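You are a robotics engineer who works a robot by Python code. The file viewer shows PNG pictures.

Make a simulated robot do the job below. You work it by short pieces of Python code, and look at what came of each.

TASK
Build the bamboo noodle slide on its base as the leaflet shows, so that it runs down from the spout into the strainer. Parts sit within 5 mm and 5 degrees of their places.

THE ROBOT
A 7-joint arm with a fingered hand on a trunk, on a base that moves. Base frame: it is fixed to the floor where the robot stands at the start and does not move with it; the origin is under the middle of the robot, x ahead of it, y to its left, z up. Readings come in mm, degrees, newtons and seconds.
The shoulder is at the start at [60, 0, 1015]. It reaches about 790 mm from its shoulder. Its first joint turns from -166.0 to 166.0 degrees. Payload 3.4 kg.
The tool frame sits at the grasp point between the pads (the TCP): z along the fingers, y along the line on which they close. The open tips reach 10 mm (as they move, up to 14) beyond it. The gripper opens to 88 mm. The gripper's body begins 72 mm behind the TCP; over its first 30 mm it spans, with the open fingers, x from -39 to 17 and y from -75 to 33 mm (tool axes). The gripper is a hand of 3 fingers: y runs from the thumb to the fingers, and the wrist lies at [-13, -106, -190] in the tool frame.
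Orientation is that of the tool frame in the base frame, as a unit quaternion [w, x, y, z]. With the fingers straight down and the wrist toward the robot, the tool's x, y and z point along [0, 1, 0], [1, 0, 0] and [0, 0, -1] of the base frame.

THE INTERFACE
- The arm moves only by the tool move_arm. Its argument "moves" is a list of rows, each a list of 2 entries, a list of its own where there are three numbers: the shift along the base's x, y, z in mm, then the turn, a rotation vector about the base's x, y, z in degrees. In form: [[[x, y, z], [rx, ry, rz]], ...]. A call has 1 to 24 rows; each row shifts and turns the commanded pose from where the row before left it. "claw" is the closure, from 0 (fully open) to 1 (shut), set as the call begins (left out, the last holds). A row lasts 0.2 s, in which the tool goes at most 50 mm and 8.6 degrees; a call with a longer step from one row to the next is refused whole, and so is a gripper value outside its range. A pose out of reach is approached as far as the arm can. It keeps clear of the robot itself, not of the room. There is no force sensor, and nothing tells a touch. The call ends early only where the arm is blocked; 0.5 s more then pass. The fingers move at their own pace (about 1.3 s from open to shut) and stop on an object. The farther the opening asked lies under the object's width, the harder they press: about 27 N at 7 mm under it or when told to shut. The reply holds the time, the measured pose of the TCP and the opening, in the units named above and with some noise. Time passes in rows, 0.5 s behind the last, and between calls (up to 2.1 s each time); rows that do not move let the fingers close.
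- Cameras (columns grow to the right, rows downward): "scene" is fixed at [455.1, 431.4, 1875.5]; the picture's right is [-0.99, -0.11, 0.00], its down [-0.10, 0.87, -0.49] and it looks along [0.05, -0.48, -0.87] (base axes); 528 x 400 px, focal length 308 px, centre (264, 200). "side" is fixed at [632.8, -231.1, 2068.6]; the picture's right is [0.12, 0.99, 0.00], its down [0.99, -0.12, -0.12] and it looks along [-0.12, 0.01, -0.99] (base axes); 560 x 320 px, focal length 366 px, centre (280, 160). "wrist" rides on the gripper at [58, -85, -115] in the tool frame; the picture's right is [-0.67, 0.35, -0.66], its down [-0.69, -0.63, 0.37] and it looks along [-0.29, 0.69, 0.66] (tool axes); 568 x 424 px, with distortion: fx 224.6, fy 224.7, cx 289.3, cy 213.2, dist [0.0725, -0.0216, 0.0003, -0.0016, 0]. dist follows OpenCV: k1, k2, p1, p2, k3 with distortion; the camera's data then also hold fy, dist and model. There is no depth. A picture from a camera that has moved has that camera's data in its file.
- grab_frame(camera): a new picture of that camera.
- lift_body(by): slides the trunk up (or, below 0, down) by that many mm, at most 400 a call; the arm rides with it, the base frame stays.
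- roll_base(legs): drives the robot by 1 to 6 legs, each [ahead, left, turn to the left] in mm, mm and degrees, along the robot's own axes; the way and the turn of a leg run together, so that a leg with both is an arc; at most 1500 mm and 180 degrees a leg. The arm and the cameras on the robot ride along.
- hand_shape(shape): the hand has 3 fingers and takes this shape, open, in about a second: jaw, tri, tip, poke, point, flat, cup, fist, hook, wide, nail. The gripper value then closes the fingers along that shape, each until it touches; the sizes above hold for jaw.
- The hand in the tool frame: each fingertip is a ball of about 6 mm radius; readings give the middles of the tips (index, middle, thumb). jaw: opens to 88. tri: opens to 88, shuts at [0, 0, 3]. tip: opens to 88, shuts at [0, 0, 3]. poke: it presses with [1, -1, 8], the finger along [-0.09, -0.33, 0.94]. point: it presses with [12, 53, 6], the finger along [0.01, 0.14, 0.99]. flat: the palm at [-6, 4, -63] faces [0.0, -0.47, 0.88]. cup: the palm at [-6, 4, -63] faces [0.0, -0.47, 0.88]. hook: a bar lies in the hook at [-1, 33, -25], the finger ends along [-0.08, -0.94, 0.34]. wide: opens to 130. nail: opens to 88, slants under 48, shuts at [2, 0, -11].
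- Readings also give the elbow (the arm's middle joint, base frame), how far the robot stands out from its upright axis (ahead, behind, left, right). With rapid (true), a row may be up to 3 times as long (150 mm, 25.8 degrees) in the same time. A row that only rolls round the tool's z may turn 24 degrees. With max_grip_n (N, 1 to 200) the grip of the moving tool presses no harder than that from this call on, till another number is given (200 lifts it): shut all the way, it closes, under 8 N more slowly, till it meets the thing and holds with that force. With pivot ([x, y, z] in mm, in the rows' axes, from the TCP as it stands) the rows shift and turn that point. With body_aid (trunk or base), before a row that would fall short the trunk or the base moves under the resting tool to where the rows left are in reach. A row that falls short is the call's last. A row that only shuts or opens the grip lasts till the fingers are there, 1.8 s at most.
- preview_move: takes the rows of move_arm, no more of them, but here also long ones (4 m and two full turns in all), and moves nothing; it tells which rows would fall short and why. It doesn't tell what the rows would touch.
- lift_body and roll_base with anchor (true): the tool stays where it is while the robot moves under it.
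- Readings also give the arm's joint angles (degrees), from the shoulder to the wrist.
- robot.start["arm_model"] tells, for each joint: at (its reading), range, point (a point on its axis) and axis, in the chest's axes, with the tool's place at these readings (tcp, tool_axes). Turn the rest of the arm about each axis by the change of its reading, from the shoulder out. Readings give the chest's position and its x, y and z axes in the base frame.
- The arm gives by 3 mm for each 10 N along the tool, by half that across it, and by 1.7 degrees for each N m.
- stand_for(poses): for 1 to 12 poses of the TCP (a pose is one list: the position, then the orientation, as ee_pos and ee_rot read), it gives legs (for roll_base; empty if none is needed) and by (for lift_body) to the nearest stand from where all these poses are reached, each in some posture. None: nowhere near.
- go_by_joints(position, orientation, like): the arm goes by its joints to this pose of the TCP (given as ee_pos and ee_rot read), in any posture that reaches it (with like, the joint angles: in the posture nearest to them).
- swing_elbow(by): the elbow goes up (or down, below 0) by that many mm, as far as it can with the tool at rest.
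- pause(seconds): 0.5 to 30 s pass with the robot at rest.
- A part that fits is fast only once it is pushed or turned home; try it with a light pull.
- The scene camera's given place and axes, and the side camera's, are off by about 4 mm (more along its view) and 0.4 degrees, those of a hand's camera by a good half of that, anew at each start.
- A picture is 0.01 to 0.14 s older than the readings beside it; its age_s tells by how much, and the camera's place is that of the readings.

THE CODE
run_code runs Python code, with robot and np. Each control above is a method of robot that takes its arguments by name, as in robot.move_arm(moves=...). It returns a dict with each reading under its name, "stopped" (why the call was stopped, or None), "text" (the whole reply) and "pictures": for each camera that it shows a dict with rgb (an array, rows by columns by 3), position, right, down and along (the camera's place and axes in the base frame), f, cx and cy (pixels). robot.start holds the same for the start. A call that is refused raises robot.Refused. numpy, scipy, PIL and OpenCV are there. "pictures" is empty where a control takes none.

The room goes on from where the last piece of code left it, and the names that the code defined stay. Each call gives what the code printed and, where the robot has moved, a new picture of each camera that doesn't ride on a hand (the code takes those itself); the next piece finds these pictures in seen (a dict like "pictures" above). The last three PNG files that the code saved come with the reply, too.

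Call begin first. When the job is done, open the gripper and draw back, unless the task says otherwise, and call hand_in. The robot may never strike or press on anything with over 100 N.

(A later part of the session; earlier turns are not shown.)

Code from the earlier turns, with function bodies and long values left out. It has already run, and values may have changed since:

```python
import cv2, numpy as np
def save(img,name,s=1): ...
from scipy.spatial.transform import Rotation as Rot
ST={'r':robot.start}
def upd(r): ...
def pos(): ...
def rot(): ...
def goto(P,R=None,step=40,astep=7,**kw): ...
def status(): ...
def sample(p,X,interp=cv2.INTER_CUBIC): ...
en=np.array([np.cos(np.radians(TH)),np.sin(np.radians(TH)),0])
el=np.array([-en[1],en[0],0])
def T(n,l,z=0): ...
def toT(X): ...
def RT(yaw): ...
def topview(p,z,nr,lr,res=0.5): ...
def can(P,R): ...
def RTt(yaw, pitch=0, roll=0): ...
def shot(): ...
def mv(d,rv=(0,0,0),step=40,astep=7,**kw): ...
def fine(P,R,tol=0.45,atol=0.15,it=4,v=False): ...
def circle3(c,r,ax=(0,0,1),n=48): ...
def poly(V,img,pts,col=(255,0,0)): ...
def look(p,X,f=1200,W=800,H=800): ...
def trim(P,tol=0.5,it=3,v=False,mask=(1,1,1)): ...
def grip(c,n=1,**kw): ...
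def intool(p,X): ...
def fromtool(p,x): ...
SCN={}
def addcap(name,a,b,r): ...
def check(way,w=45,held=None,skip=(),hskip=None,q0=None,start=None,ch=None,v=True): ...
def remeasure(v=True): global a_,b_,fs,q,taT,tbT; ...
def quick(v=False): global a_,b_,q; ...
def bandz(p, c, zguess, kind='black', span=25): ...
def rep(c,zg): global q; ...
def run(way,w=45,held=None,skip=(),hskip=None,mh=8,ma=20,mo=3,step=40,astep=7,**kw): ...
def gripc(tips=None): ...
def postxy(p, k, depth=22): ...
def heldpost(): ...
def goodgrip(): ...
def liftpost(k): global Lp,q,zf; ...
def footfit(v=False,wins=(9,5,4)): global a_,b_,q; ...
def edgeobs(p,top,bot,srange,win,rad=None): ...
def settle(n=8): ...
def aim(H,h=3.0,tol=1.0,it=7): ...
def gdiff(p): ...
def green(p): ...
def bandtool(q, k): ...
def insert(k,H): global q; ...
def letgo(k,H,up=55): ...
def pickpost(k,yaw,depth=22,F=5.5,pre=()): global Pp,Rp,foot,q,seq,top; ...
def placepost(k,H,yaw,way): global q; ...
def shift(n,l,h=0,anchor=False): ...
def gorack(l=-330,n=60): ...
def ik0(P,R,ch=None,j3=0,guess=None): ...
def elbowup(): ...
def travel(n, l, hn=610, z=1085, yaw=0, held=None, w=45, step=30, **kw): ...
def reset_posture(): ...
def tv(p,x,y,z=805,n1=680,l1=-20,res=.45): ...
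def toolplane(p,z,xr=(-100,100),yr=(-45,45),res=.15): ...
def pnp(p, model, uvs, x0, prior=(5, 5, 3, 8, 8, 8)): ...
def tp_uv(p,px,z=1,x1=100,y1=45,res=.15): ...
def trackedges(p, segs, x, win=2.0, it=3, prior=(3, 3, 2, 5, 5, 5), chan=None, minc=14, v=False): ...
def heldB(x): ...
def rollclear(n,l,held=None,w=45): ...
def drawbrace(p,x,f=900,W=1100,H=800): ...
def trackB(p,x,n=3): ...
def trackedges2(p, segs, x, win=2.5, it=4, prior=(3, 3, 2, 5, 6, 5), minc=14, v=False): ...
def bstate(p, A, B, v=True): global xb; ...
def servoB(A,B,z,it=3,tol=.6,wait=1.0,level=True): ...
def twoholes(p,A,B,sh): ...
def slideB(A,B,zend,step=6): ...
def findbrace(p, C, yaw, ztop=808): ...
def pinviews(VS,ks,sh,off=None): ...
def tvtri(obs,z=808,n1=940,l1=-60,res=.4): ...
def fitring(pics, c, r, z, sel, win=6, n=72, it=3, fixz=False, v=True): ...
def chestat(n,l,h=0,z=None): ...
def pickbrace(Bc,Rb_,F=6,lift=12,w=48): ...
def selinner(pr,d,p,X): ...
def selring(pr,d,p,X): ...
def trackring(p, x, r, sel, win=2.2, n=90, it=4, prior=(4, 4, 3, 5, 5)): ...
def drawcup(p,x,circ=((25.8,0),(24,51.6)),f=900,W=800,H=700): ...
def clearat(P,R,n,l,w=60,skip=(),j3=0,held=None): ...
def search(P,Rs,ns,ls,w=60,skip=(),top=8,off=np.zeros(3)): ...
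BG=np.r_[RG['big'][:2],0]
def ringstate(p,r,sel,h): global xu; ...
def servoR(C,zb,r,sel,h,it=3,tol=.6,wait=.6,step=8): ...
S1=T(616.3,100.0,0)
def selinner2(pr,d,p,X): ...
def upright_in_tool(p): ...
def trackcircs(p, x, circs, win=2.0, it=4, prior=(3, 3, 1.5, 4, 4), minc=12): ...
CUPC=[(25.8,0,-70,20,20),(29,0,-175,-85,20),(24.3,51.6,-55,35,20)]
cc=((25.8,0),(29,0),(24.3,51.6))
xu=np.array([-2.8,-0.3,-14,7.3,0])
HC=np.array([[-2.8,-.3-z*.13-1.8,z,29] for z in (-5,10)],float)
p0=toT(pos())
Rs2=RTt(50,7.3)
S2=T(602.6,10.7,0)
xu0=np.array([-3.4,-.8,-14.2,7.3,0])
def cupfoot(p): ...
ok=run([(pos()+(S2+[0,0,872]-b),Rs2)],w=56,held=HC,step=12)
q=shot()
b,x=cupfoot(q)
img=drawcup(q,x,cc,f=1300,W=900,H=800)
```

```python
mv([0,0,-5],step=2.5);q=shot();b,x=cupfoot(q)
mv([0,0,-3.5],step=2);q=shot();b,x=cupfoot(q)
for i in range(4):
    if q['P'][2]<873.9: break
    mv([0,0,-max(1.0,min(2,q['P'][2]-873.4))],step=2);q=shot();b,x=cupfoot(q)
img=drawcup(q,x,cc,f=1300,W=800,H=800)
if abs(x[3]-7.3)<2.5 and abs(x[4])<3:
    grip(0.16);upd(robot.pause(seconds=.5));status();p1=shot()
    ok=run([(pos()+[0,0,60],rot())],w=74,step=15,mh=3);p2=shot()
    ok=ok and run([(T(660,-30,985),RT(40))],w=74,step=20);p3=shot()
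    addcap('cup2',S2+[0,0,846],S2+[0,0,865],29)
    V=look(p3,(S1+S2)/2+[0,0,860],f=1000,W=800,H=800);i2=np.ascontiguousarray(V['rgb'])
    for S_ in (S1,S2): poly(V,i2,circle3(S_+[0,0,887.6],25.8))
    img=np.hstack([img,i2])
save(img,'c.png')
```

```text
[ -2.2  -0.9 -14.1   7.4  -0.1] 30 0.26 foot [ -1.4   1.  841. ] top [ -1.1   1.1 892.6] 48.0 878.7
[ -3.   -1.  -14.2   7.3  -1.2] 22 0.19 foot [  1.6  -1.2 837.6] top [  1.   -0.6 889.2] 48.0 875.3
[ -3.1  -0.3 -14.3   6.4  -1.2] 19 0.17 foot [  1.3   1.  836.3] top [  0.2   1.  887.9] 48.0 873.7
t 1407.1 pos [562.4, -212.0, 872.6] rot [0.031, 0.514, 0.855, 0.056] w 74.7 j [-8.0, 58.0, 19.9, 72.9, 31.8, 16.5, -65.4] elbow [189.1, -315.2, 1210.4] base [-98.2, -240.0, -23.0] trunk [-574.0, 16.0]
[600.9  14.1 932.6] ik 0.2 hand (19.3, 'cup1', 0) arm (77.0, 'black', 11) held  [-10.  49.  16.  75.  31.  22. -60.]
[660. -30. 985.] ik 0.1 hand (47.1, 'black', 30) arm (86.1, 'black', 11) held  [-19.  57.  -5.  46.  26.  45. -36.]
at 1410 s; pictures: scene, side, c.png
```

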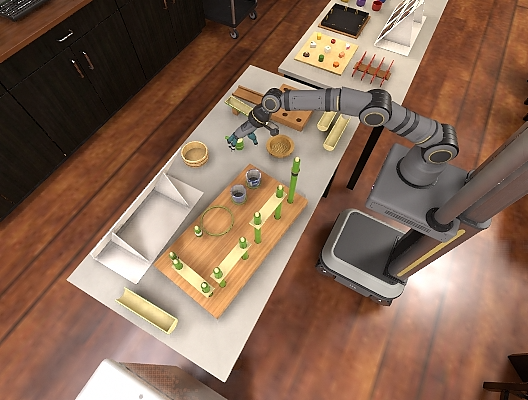

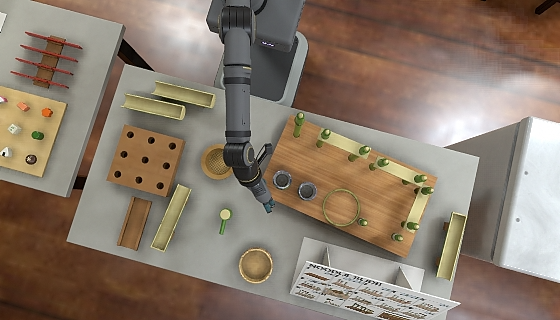

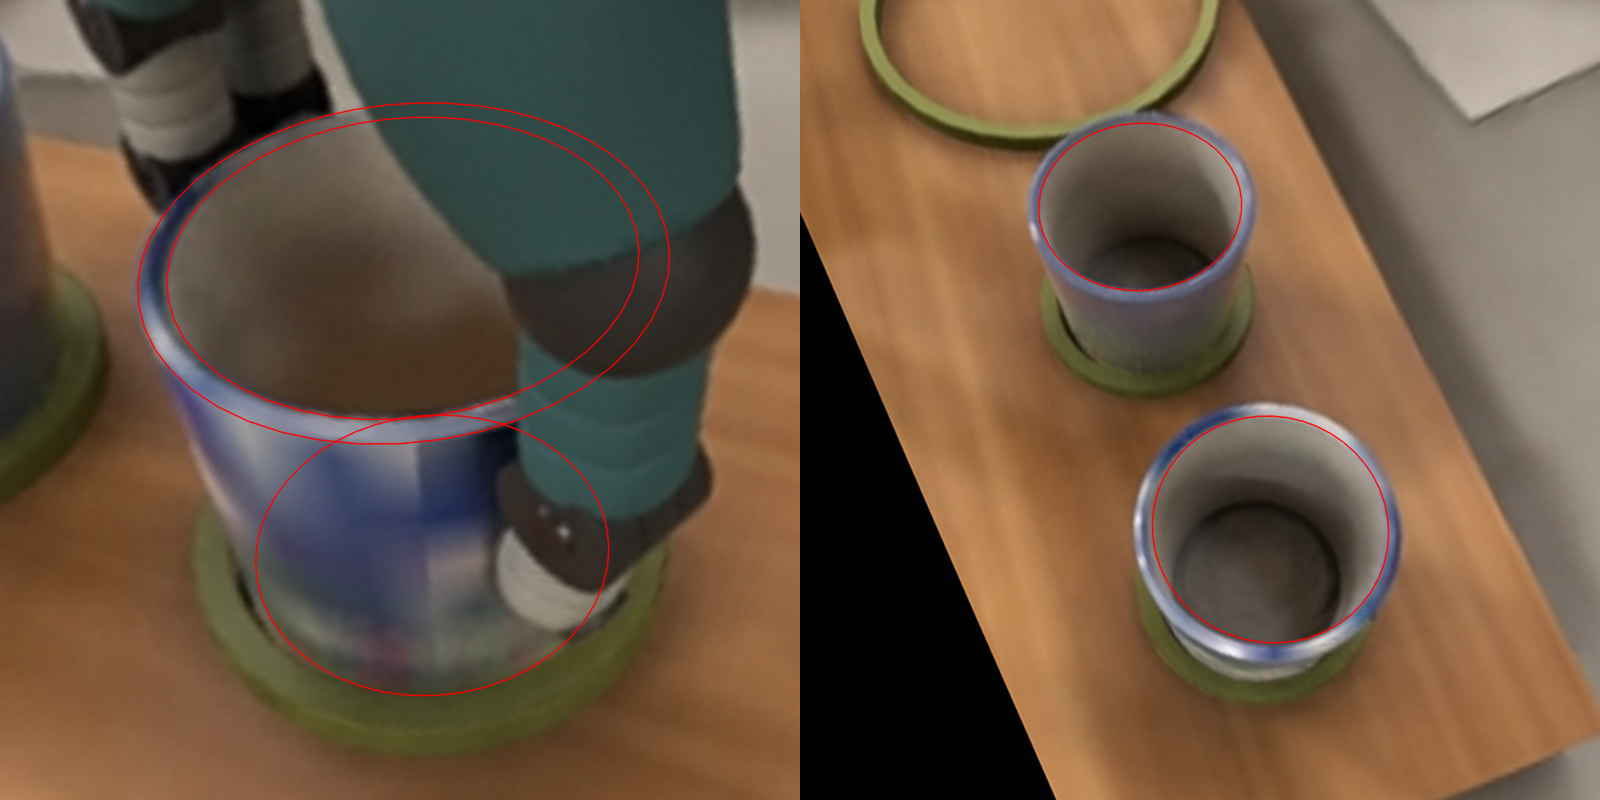

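```python
ok=run([(T(640,-180,1020),RT(10))],w=74,step=30);elbowup()
m=rollclear(130,-180,None,74);print(m)
if ok and m[0]>20: shift(130,-180)
TV=[]
for n_,l_,z_,yw_ in [(790,-120,1010,5),(820,-70,950,15),(825,10,950,22)]:
    if run([(T(n_,l_,z_),RT(yw_))],w=74,step=30):
        upd(robot.pause(seconds=.5));TV.append(shot())
save(np.hstack([look(q_,T(895,-10,825),f=650,W=520,H=520)['rgb'] for q_ in TV]),'c.png')
save(np.hstack([topview(q_,845,(820,975),(-90,65),res=.3) for q_ in TV]),'c2.png');status()
```

```text
[ 640. -180. 1020.] ik 0.5 hand (98.3, 'black', 30) arm (127.4, 'black', 10) held  [-19.  36. -18.  77.  23.  33. -19.]
elbow [-18.2, 36.1, -16.9, 76.4, 22.4, 33.1, -18.3]
(155.7, 'black', 30)
baseT [ 131.8 -179.4   -0.8] hand [ 769.8 -102.7 1020.9] [-18.2, 36.2, -16.9, 76.4, 22.4, 33.1, -18.4]
[ 790. -120. 1010.] ik 0.0 hand (149.0, 'spout', 14) arm (156.3, 'black', 5) held  [-18.  41. -20.  72.  22.  33. -13.]
[820. -70. 950.] ik 0.6 hand (82.2, 'tub', 0) arm (116.1, 'black', 5) held  [-15.  55. -12.  57.  24.  33. -21.]
[825.  10. 950.] ik 0.5 hand (71.7, 'tub', 4) arm (75.0, 'black', 3) held  [-20.  64. -12.  42.  22.  39. -17.]
t 1418.5 pos [770.8, -300.0, 949.8] rot [-0.004, 0.707, 0.707, -0.001] w 74.7 j [-19.4, 65.4, -11.7, 38.3, 21.3, 41.2, -16.6] elbow [359.1, -266.2, 1175.2] base [54.8, -215.7, -22.8] trunk [-573.0, 17.0]
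at 1418 s; pictures: scene, side, c.png, c2.png
```

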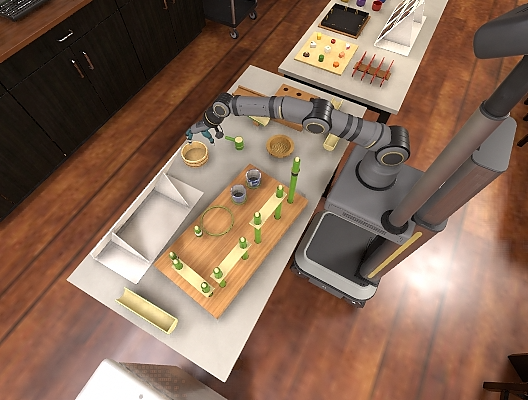

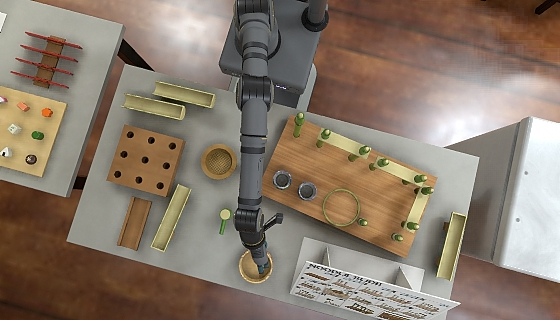

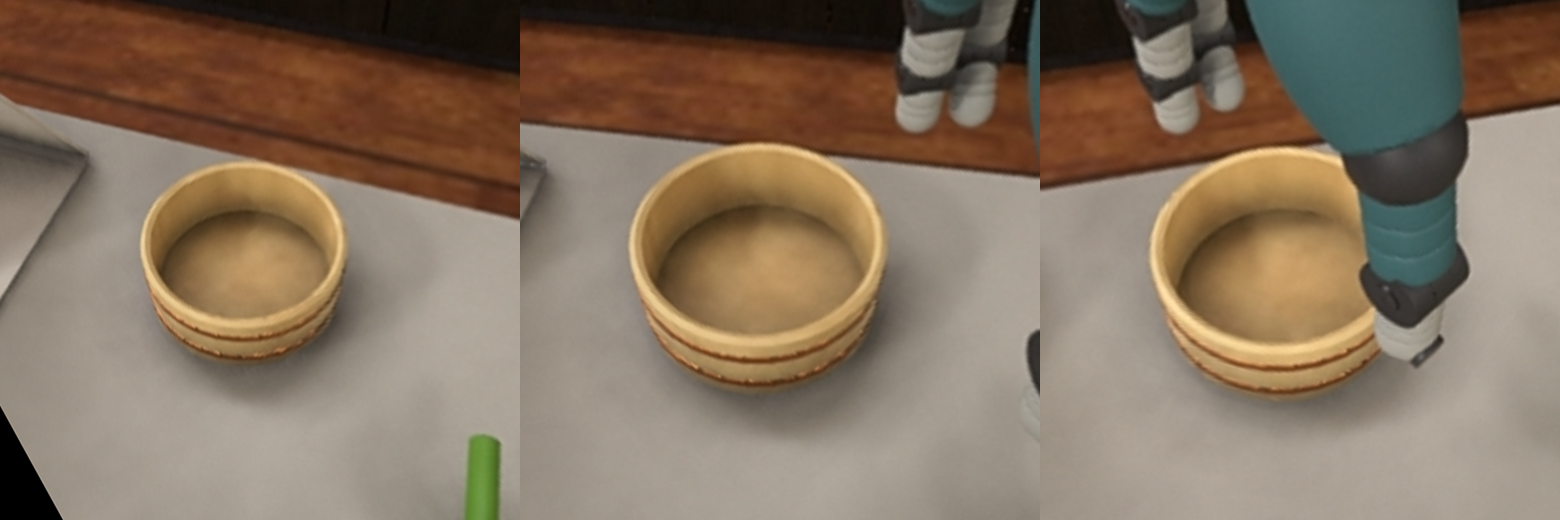

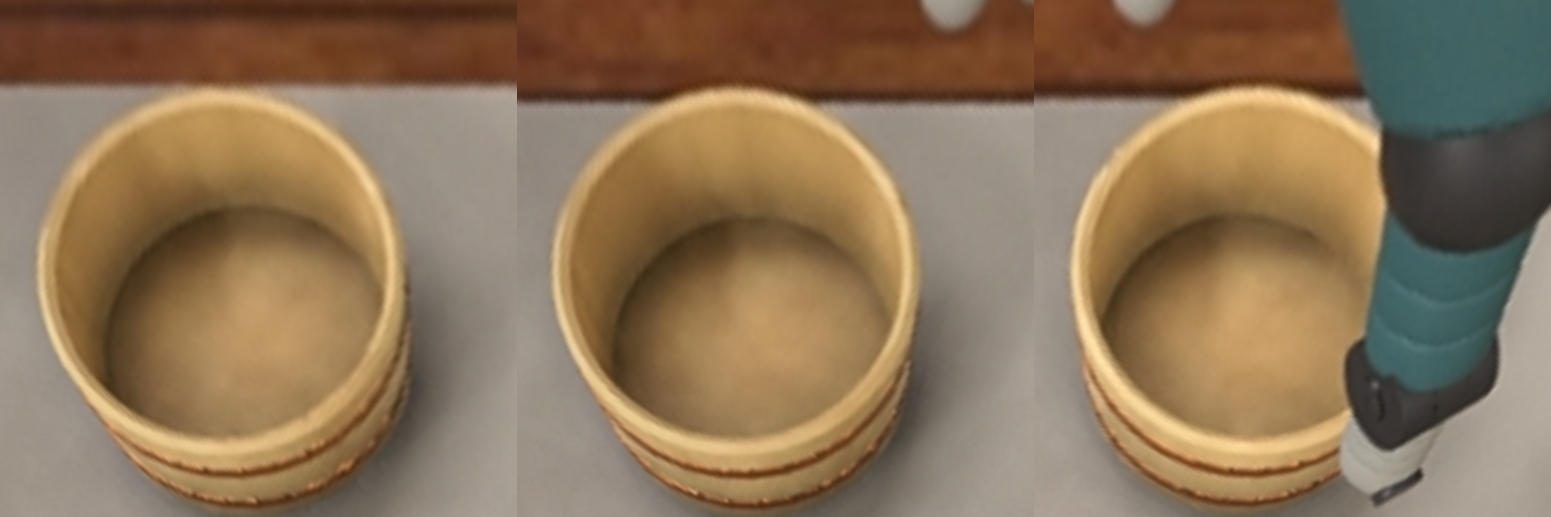

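```python
def seltub(pr,d,p,X):
    s=(pr[:,0]-pr[:,2])/np.maximum(pr[:,0],1);lo,hi=s[:4].mean(),s[-4:].mean()
    if lo<.3 or hi>.2 or pr[-4:].mean()<80 or pr[:4,0].mean()<130: return None
    b=pr[:,0]-pr[:,2];return np.clip((b-b[-4:].mean())/(b[:4].mean()-b[-4:].mean()),0,1)
TUB=T(894.6,-1,0)
ims=[]
for q_ in TV:
    V=look(q_,TUB+[0,0,825],f=800,W=520,H=520);img=np.ascontiguousarray(V['rgb'])
    for r_,z_ in ((54.6,845),(49.5,845),(53,800),(48,806)): poly(V,img,circle3(TUB+[0,0,z_],r_))
    ims.append(img)
save(np.hstack(ims),'c.png')
u18=T(np.cos(np.radians(18)),np.sin(np.radians(18)));Rd=RTt(18,6);Pd=TUB-58*u18+[0,0,828]-Rd.apply([-2,0,0])
ok=run([(Pd+[0,0,50],Rd)],w=30,claw=.66,mh=3,skip=('tub',));upd(robot.pause(seconds=.5))
p=trim(Pd+[0,0,50],it=1);print(p['tips'].tolist(),[toT(fromtool(p,t)).tolist() for t in p['tips']],[np.linalg.norm((fromtool(p,t)-TUB)[:2]).round(1) for t in p['tips']])
check([(Pd,Rd),(Pd-106*u18,Rd)],w=30,skip=('tub',));print(can(Pd,Rd));save(p['rgb'],'w.png',2)
```

```text
[838.8 -17.  878. ] ik 0.6 hand (65.8, 'table', 14) arm (74.2, 'black', 3) held  [-16.  67.  -7.  51.  25.  20. -23.]
[[5.2, 21.3, 3.1], [-9.7, 20.5, 2.7], [0.8, -20.9, 3.1]] [[855.9083269833816, -4.562486825828385, 876.5700456605192], [859.8067598431093, -18.96540052584422, 876.9802872821181], [817.4836439000018, -21.986556143443458, 872.0816675172736]] [np.float64(38.9), np.float64(39.2), np.float64(79.9)]
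[838.8 -17.  828. ] ik 0.4 hand (15.8, 'table', 14) arm (68.6, 'black', 3) held  [-15.  74.  -5.  47.  25.  17. -24.]
[738.  -49.8 828. ] ik 0.0 hand (15.8, 'table', 14) arm (78.0, 'black', 5) held  [  1.  53.  16.  92.  21.  -6. -37.]
(True, 'every row is in reach')
at 1421 s; pictures: scene, side, c.png, w.png
```

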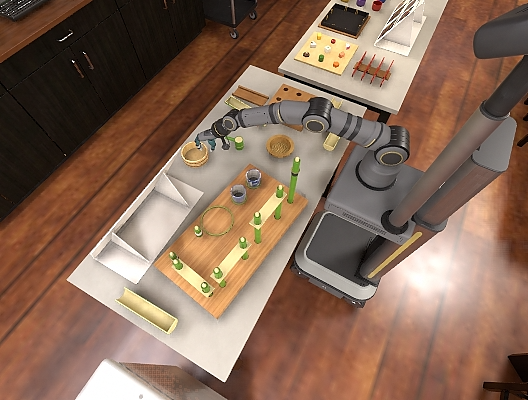

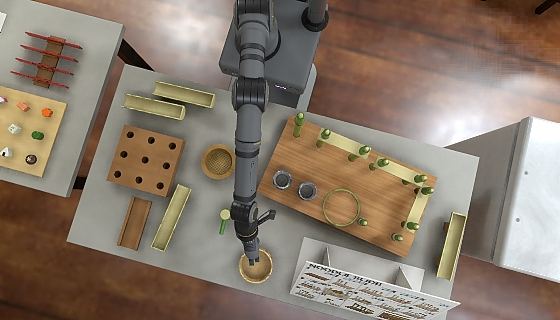

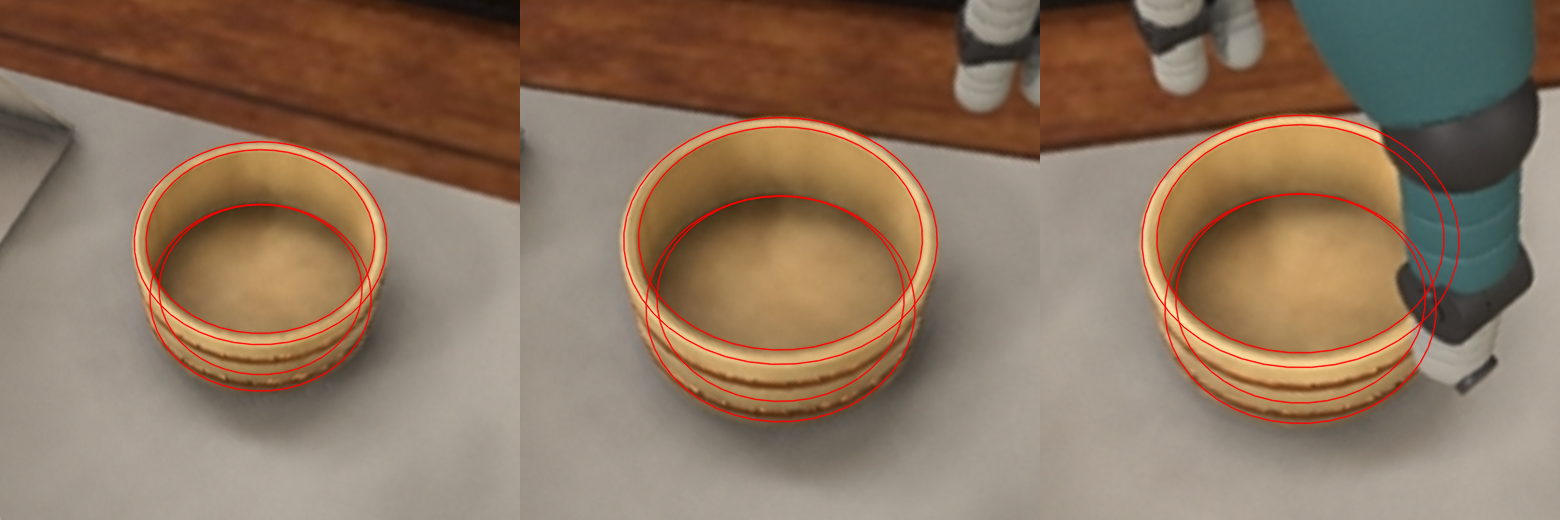

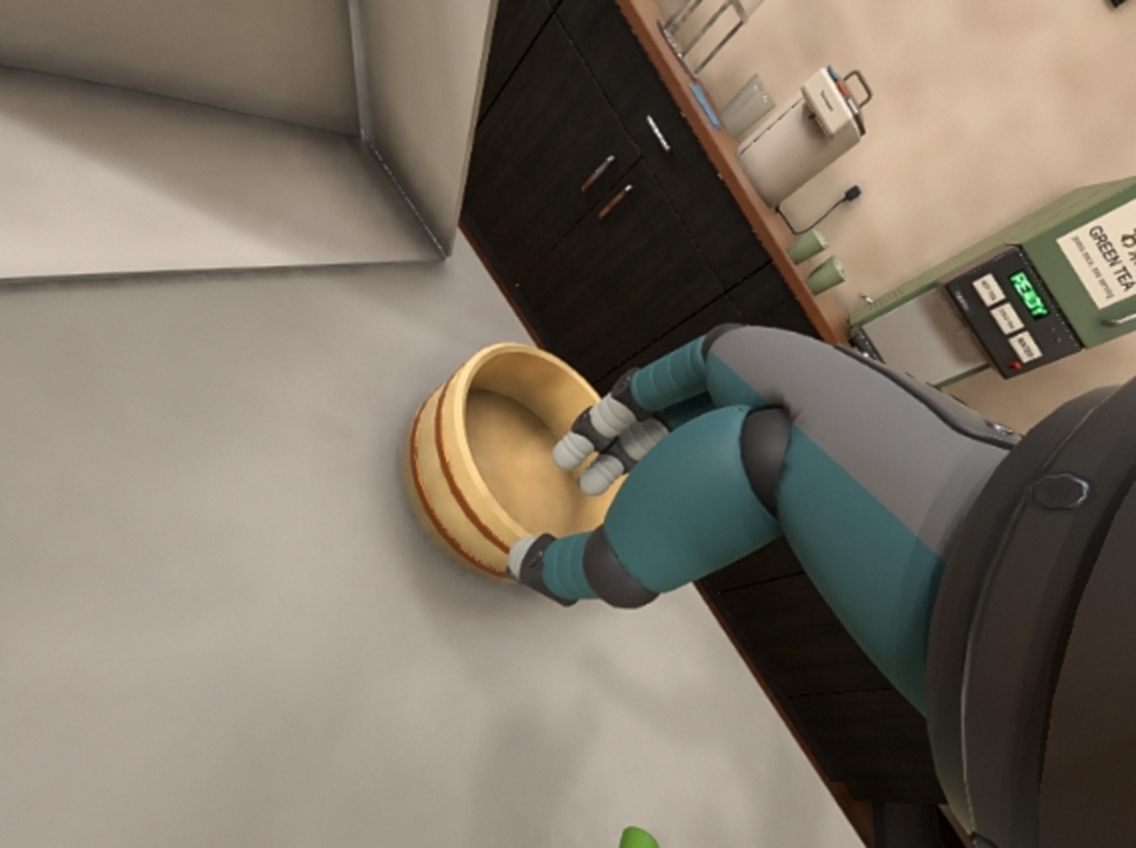

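```python
mv([0,0,-28],step=12);trim(Pd+[0,0,22],it=1);r=goto(Pd,Rd,step=8)
for k in (1,2,3):
    if r['stopped']: break
    r=goto(Pd-34*k*u18,RTt(18,6-4*k),step=6,astep=1.5);print(toT(pos()),ST['r']['joint angles'])
mv(5*u18,step=5);mv([0,0,50],step=12)
TUB2=TUB-97*u18;addcap('tub',TUB2+[0,0,800],TUB2+[0,0,801],50)
run([(TUB2-20*u18+[0,0,930],RT(18))],w=30)
upd(robot.hand_shape(shape='wide'));grip(0);upd(robot.pause(seconds=1));p=shot();print(p['w'],p['tips'].tolist())
def tubview(p,C,z0=800,f=800,W=700,H=600):
    V=look(p,np.r_[C[:2],z0+25],f=f,W=W,H=H);img=np.ascontiguousarray(V['rgb'])
    for r_,z_ in ((54.6,45),(49.5,45),(53,0)): poly(V,img,circle3(np.r_[C[:2],z0+z_],r_))
    return img
save(np.hstack([tubview(p,TUB2),topview(p,845,(TUB2@en-75,TUB2@en+75),(TUB2@el-75,TUB2@el+75),res=.25)[:600]]),'c.png');print(toT(TUB2))
```

```text
[806.6 -26.3 827.4] [-14.8, 66.9, -3.7, 59.8, 24.0, 15.3, -25.2]
[775.  -38.9 829.1] [-14.8, 61.0, -3.9, 69.3, 23.3, 16.2, -25.6]
[740.4 -48.7 827.5] [-14.9, 55.7, -3.9, 78.4, 22.8, 15.9, -25.8]
[783.3 -37.2 930. ] ik 0.3 hand (32.4, 'tub', 4) arm (104.5, 'black', 6) held  [-18.  49. -10.  72.  25.  24. -24.]
129.5 [[5.1, 69.6, -11.3], [-8.5, 70.7, -11.2], [0.3, -71.5, -12.8]]
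[802.3 -31.    0. ]
at 1435 s; pictures: scene, side, c.png
```

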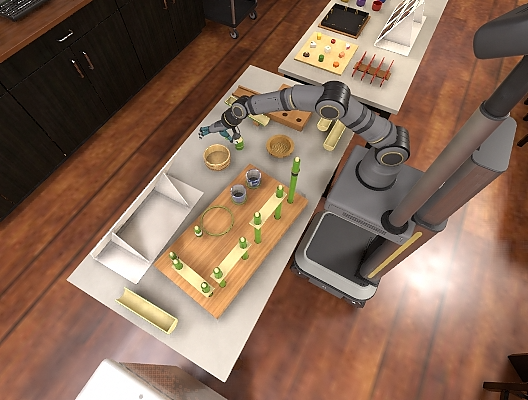

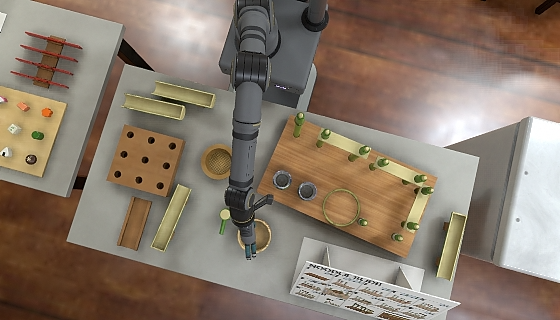

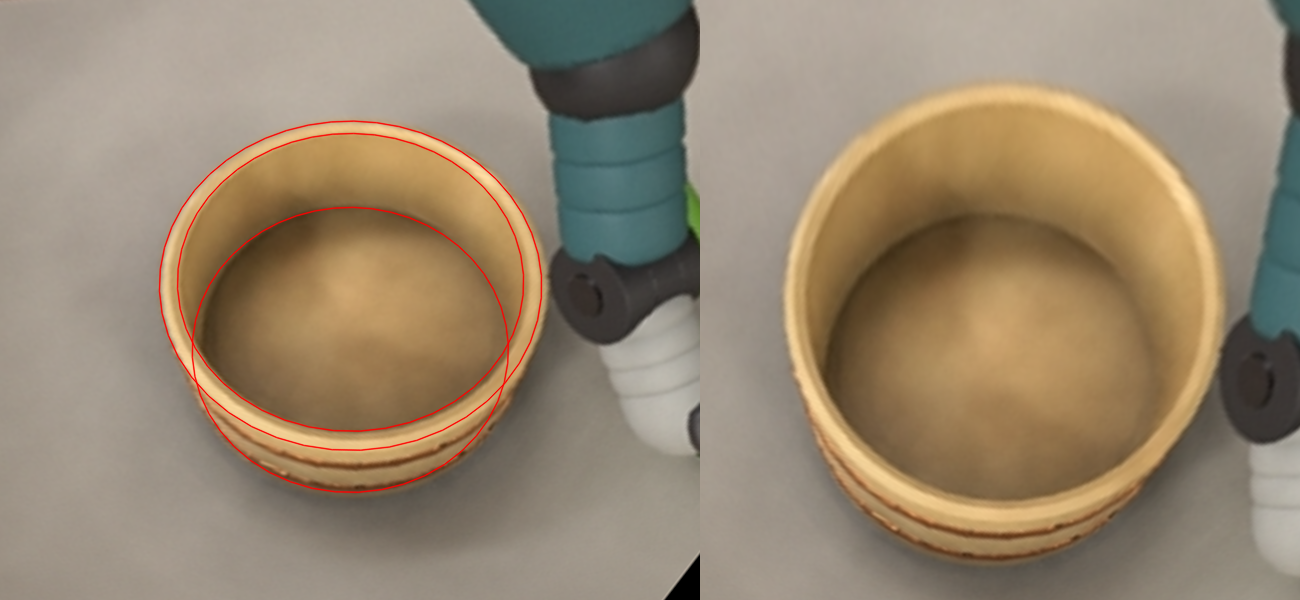

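```python
def yzplane(p,x=0,yr=(-95,95),zr=(-80,50),res=.25):
    YY,ZZ=np.meshgrid(np.arange(yr[0],yr[1],res),np.arange(zr[0],zr[1],res));X=np.stack([np.full_like(YY,x),YY,ZZ],-1)
    img=np.ascontiguousarray(sample(p,p['P']+X@p['Rt'].as_matrix().T))
    for y in range(-90,91,10): u=int((y-yr[0])/res);cv2.line(img,(u,0),(u,8),(255,0,255),1);cv2.putText(img,str(y),(u-10,20),0,.33,(255,0,255),1)
    for z in range(-70,50,10): v=int((z-zr[0])/res);cv2.line(img,(0,v),(8,v),(255,0,255),1);cv2.putText(img,str(z),(10,v+4),0,.33,(255,0,255),1)
    for t in p['tips']: cv2.circle(img,(int((t[1]-yr[0])/res),int((t[2]-zr[0])/res)),int(6/res),(255,0,0),1)
    return img
i0=yzplane(p,4)
grip(0.19);upd(robot.pause(seconds=1));p2=shot();print(p2['w'],p2['tips'].tolist())
save(np.hstack([i0,yzplane(p2,4)]),'f.png')
grip(0)
```

```text
104.8 [[4.4, 58.7, -3.9], [-8.9, 58.6, -2.7], [0.1, -59.3, -3.3]]
at 1438 s; pictures: scene, side, f.png
```

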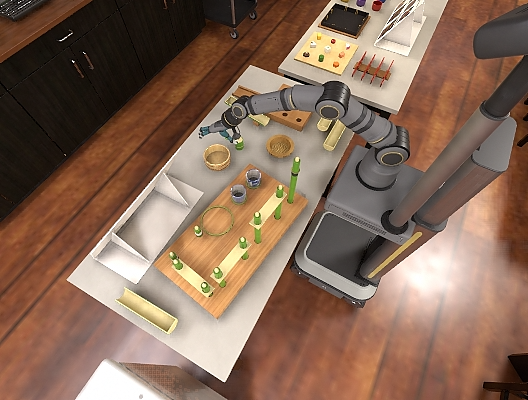

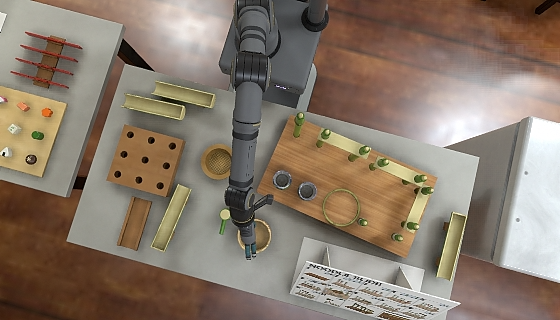

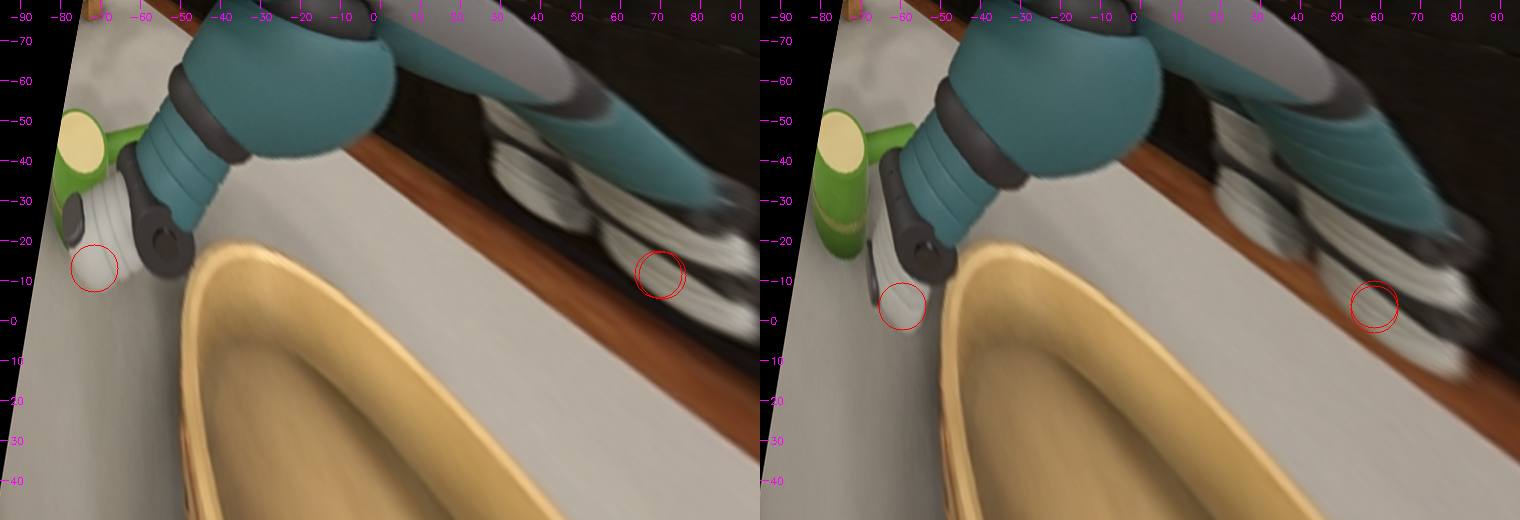

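```python
xt=fitring([p,p2],TUB2,54.6,845,seltub,win=2.5,fixz=True)
TUB2=T(802.0,-32.0,0) if abs(xt[3]-54.6)>1 else np.r_[xt[:2],0]
Rt_=RT(18);Pt=TUB2+[0,0,833.0]-Rt_.apply([-1,-.5,0])
ok=run([(Pt+[0,0,40],Rt_)],w=125,skip=('tub',),step=20)
fine(Pt+[0,0,40],Rt_,it=1);check([(Pt,Rt_)],w=125,skip=('tub',))
mv([0,0,-28],step=10);trim(Pt+[0,0,11],it=1);p=trim(Pt,it=2);print(toT(p['P']-Pt))
grip(1.0,max_grip_n=8);upd(robot.pause(seconds=1));q=shot();print(q['w'],q['tips'].tolist(),gripc())
TUBC=[(49.5,0,-50,50,24),(54.6,0,-165,-75,24),(53.2,45,-50,20,16)]
tc=((49.5,0),(54.6,0),(53.2,45))
xu=np.r_[intool(q,TUB2+[0,0,845]),0,0];print(xu);xu,n,e=trackcircs(q,xu,TUBC);print(xu,n,e);i1=drawcup(q,xu,tc,f=650)
if 95<q['w']<115:
    mv([0,0,10],step=2.5);upd(robot.pause(seconds=1));q=shot();xu,n,e=trackcircs(q,xu,TUBC);print(xu,n,e,q['w'])
save(np.hstack([i1,drawcup(q,xu,tc,f=650)]),'c.png')
```

```text
ring [802.  -31.6 845. ] r 54.79 31 med err 0.02
[802.2 -30.5 873. ] ik 0.5 hand (62.0, 'table', 0) arm (85.1, 'black', 5) held  [-17.  60.  -8.  62.  25.  22. -24.]
[802.2 -30.5 833. ] ik 0.5 hand (22.0, 'table', 0) arm (76.8, 'black', 5) held  [-16.  66.  -6.  60.  25.  19. -25.]
[-0.5  0.4 -0.2]
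111.4 [[5.0, 52.9, -1.4], [-9.1, 54.5, 1.4], [-0.2, -68.5, -10.9]] (array([-9. , -7.3]), np.float64(61.812963995335885))
[ -1.1  -0.  -11.8   0.    0. ]
[ -0.1  -0.2 -12.1   0.4  -0.5] 15 0.45
[ -0.3  -0.9 -11.8   1.4   0. ] 7 9 68.6
at 1449 s; pictures: scene, side, c.png
```

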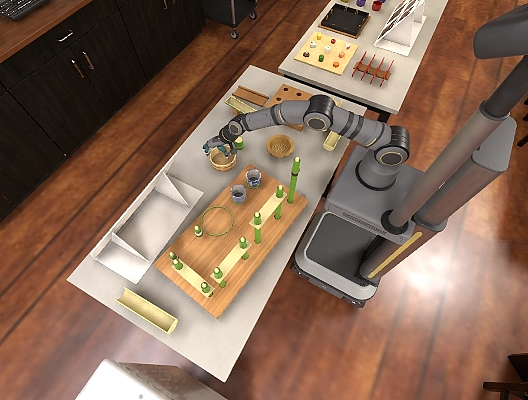

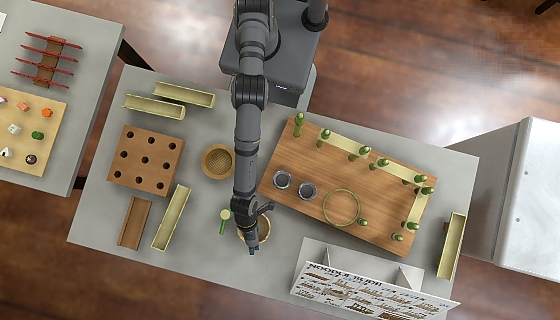

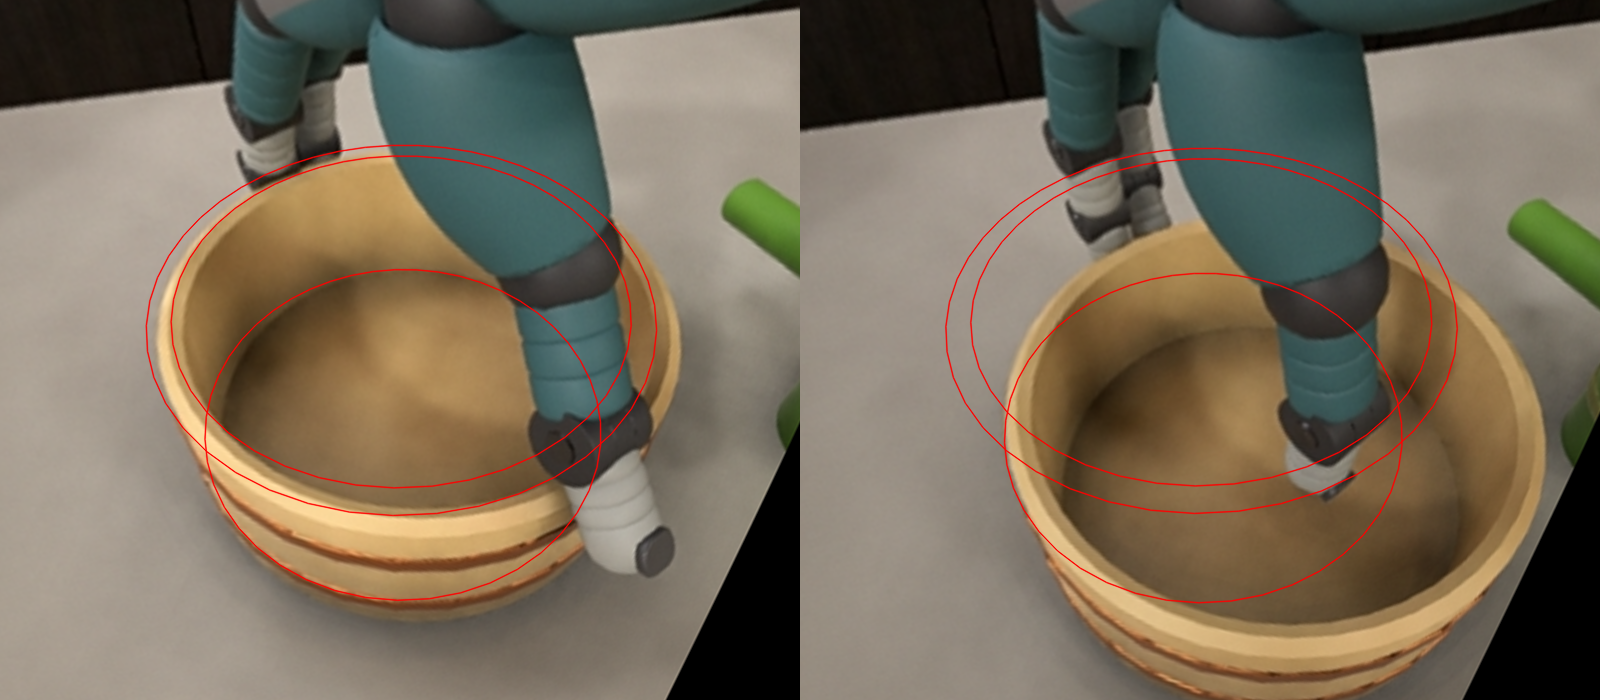

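```python
r=mv([0,0,40],step=8,claw=0.46);status()
upd(robot.hand_shape(shape='jaw'));grip(.6)
run([(T(770,-60,930),RT(18))],w=40)
upd(robot.pause(seconds=.5));p=shot()
save(np.hstack([look(p,TUB2+[0,0,820],f=600,W=700,H=640)['rgb'],topview(p,845,(700,860),(-120,40),res=.25)]),'c.png')
```

```text
t 1452.2 pos [731.5, -327.8, 880.9] rot [0.001, 0.731, 0.683, 0.001] w 73.1 j [-16.9, 59.0, -7.6, 62.8, 23.8, 22.6, -23.1] elbow [348.1, -269.6, 1207.1] base [54.8, -215.7, -22.8] trunk [-573.0, 17.0]
[770. -60. 930.] ik 0.5 hand (32.7, 'tub', 0) arm (100.6, 'black', 5) held  [-14.  45.  -6.  79.  24.  22. -27.]
at 1456 s; pictures: scene, side, c.png
```

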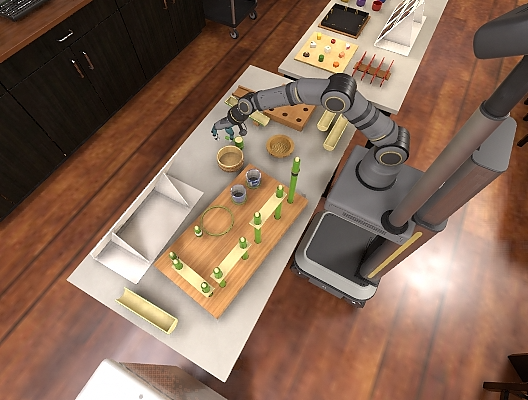

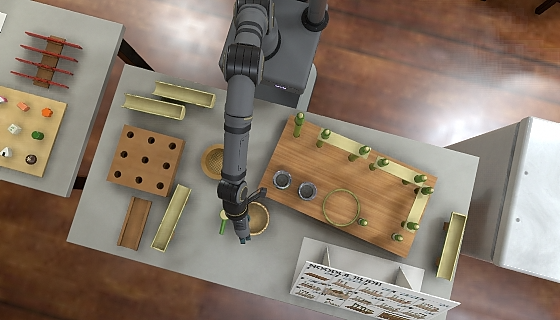

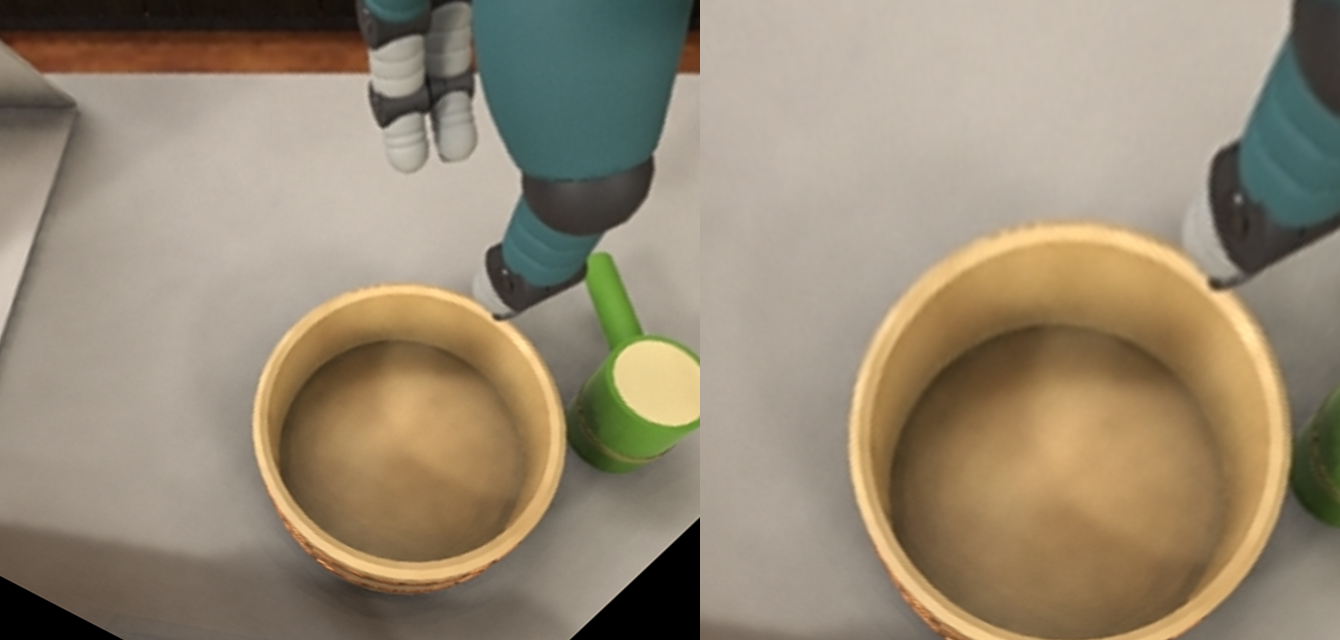

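```python
xt=fitring([p],T(749.7,-52.5),54.6,845,seltub,win=2.5,fixz=True);TUB2=np.r_[xt[:2],0];addcap('tub',TUB2+[0,0,795],TUB2+[0,0,796],52)
offt=np.array([-2,52,2.5])
search(BG+[0,0,861],[(y,RTt(y,5)) for y in (-70,-55,-40,70,80,90,100,110)],(40,90,130),(-250,-150,-50,250,350,450),w=30,skip=('board','tub'),top=14,off=offt)
for y in (0,20,40,60):
    print(y,clearat(TUB2+[0,0,825]-RTt(y,5).apply(offt),RTt(y,5),60,-200,30,('table','tub')))
```

```text
ring [749.2 -52.2 845. ] r 55.1 24 med err 0.07
(38.1, 110, 130, 250, (24.1, 'cup1'), (38.1, 'blueA'), [20, 72, 0, 45, 31, 93, -137])
(29.25, 100, 130, 250, (11.7, 'cup1'), (57.5, 'blueA'), [22, 64, 0, 59, 35, 83, -135])
(25.0, -70, 40, 250, (25.7, 'whB'), (25.0, 'redB'), [-16, 55, 0, 77, -52, 58, 119])
(25.0, -70, 40, 350, (25.7, 'whB'), (25.0, 'redB'), [-4, 52, 0, 83, -58, 49, 116])
(25.0, -70, 90, 250, (25.7, 'whB'), (25.0, 'redB'), [-18, 47, 0, 93, -56, 54, 127])
(25.0, -70, 90, 350, (25.7, 'whB'), (25.0, 'redB'), [-5, 44, 0, 99, -64, 46, 125])
(25.0, -70, 90, 450, (25.7, 'whB'), (25.0, 'redB'), [9, 44, 0, 98, -71, 38, 120])
(25.0, -70, 130, 250, (25.7, 'whB'), (25.0, 'redB'), [-19, 41, 0, 104, -58, 52, 134])
(25.0, -70, 130, 350, (25.7, 'whB'), (25.0, 'redB'), [-5, 38, 0, 110, -69, 44, 132])
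(25.0, -70, 130, 450, (25.7, 'whB'), (25.0, 'redB'), [10, 39, 0, 109, -79, 36, 128])
(24.3, 100, 130, -50, (11.7, 'cup1'), (24.3, 'black'), [-12, 58, 0, 72, 50, 61, -118])
(23.1, -70, 40, 450, (25.7, 'whB'), (23.1, 'redB'), [8, 52, 0, 82, -62, 42, 109])
(16.2, 100, 130, -150, (11.7, 'cup1'), (16.2, 'black'), [-23, 65, 0, 58, 50, 58, -105])
(10.9, -55, 40, 250, (14.9, 'redB'), (10.9, 'redB'), [-14, 47, 0, 92, -64, 44, 119])
0 (np.float64(4.661506939912876e-13), (-4.4, 'board', 18), (54.2, 'black', 8), array([-16.8,  58.1,   0. ,  79.3, -81.2,  11.3,  93.7]))
20 (np.float64(1.9691137908567693e-13), (7.9, 'board', 18), (99.3, 'black', 8), array([ -9.5,  58.1,   0. ,  79.2,  81.4,   7.1, -89.1]))
40 (np.float64(1.1735791544005324e-12), (36.4, 'board', 18), (120.8, 'strainer3', 12), array([ -3.2,  63.6,   0. ,  68.3,  64.1,  26.5, -90.6]))
60 (np.float64(8.345777393984704e-13), (22.4, 'spout', 18), (121.5, 'strainerb5', 12), array([  0.8,  77.6,   0. ,  41.1,  49.8,  49.9, -90.4]))
at 1456 s; pictures: none, as the robot has not moved
```

```python
offt=np.array([0,-52,2.5])
search(BG+[0,0,861],[(y,RTt(y,-5)) for y in (-60,-40,-20,0,20,40,100,120)],(40,90,130),(-150,-50,50,150,250,350,450),w=30,skip=('board','tub'),top=14,off=offt)
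for y in (0,20,40):
    print(y,clearat(TUB2+[0,0,825]-RTt(y,-5).apply(offt),RTt(y,-5),131,-180,30,('table','tub')))
```

```text
(80.6, 120, 130, 150, (34.4, 'whB'), (80.6, 'blueB'), [-6, 51, 0, 80, 32, 67, -132])
(77.6, 120, 130, 250, (34.4, 'whB'), (77.6, 'blueB'), [6, 51, 0, 80, 27, 71, -140])
(72.4, 120, 130, 50, (34.4, 'whB'), (72.4, 'black'), [-17, 55, 0, 72, 35, 65, -121])
(71.0, 120, 130, 350, (34.4, 'whB'), (71.0, 'blueB'), [18, 56, 0, 72, 21, 78, -147])
(60.1, 120, 90, 150, (34.4, 'whB'), (60.1, 'blueB'), [-5, 60, 0, 64, 30, 73, -128])
(60.0, -60, 130, 450, (33.7, 'cup1'), (60.0, 'blueB'), [26, 48, 0, 86, -44, 25, 71])
(59.6, 120, 130, 450, (34.4, 'whB'), (59.6, 'blueB'), [28, 66, 0, 53, 16, 89, -152])
(58.2, -60, 130, 350, (33.7, 'cup1'), (58.2, 'blueB'), [14, 42, 0, 96, -54, 28, 92])
(55.6, -60, 130, 250, (33.7, 'cup1'), (55.6, 'blueB'), [0, 41, 0, 100, -54, 35, 104])
(55.5, 20, 130, -50, (40.8, 'whB'), (55.5, 'blueB'), [-31, 52, 0, 78, -18, 19, 26])
(55.3, 120, 90, 250, (34.4, 'whB'), (55.3, 'blueB'), [6, 60, 0, 63, 26, 78, -136])
(55.2, 20, 130, 50, (40.8, 'whB'), (55.2, 'blueB'), [-20, 45, 0, 92, 1, 11, -1])
(54.6, 120, 90, 50, (34.4, 'whB'), (54.6, 'blueA'), [-16, 65, 0, 54, 33, 73, -117])
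(54.0, 20, 130, 150, (40.8, 'whB'), (54.0, 'blueB'), [-7, 41, 0, 99, 40, 11, -51])
0 (np.float64(8.15808273610281e-12), (57.9, 'spout', 19), (78.5, 'black', 5), array([-12.5,  68.4,   0. ,  55. , -15.2,  26. ,  24.4]))
20 (np.float64(0.002500796697828586), (64.1, 'spout', 19), (84.5, 'black', 5), array([-11.1,  69.6,   0. ,  52.7,  10.6,  26.3, -17.1]))
40 (np.float64(2.2285230197567965e-12), (69.7, 'spout', 20), (85.2, 'black', 3), array([-10. ,  72.5,   0. ,  47.3,  27.5,  35. , -49.2]))
at 1456 s; pictures: none, as the robot has not moved
```

```python
Rt_=RTt(18,-5);offt=np.array([-1,-52.5,2.8]);Pt=TUB2+52*u18+[0,0,826]-Rt_.apply([-1,-.5,2.8])
ok=run([(Pt+[0,0,45],Rt_)],w=34,skip=('tub',),step=20,claw=.62)
fine(Pt+[0,0,45],Rt_,it=1);check([(Pt,Rt_)],w=34,skip=('tub',))
mv([0,0,-33],step=10);trim(Pt+[0,0,11],it=1);p=trim(Pt,it=2);print(toT(p['P']-Pt))
xu=np.r_[intool(p,TUB2+[0,0,845]),upright_in_tool(p)];print(xu)
TUBC=[(49.5,0,-110,110,40),(54.8,0,-150,-100,12)]
def drawtub(p,x,W=800,H=700): return drawcup(p,x,((49.5,0),(54.8,0),(48,39)),f=520,W=W,H=H)
i0=drawtub(p,xu)
grip(1.0,max_grip_n=20);upd(robot.pause(seconds=1));q=shot();print(q['w'],q['tips'].tolist())
save(np.hstack([i0,drawtub(q,xu)]),'c.png');save(q['rgb'],'w.png',2)
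```

```text
[799.  -35.  873.7] ik 0.0 hand (60.8, 'table', 0) arm (81.4, 'black', 5) held  [-18.  63. -10.  56.  22.  31. -19.]
[799.  -35.  828.7] ik 0.6 hand (15.8, 'table', 0) arm (72.4, 'black', 5) held  [-17.  69.  -9.  54.  22.  27. -20.]
[ 0.1 -0.4 -0. ]
[ -0.5 -53.9 -11.8  -4.8   0.1]
0.0 [[5.0, 2.6, 4.5], [-8.9, 3.8, 2.4], [0.1, -7.9, 2.0]]
at 1465 s; pictures: scene, side, c.png, w.png
```

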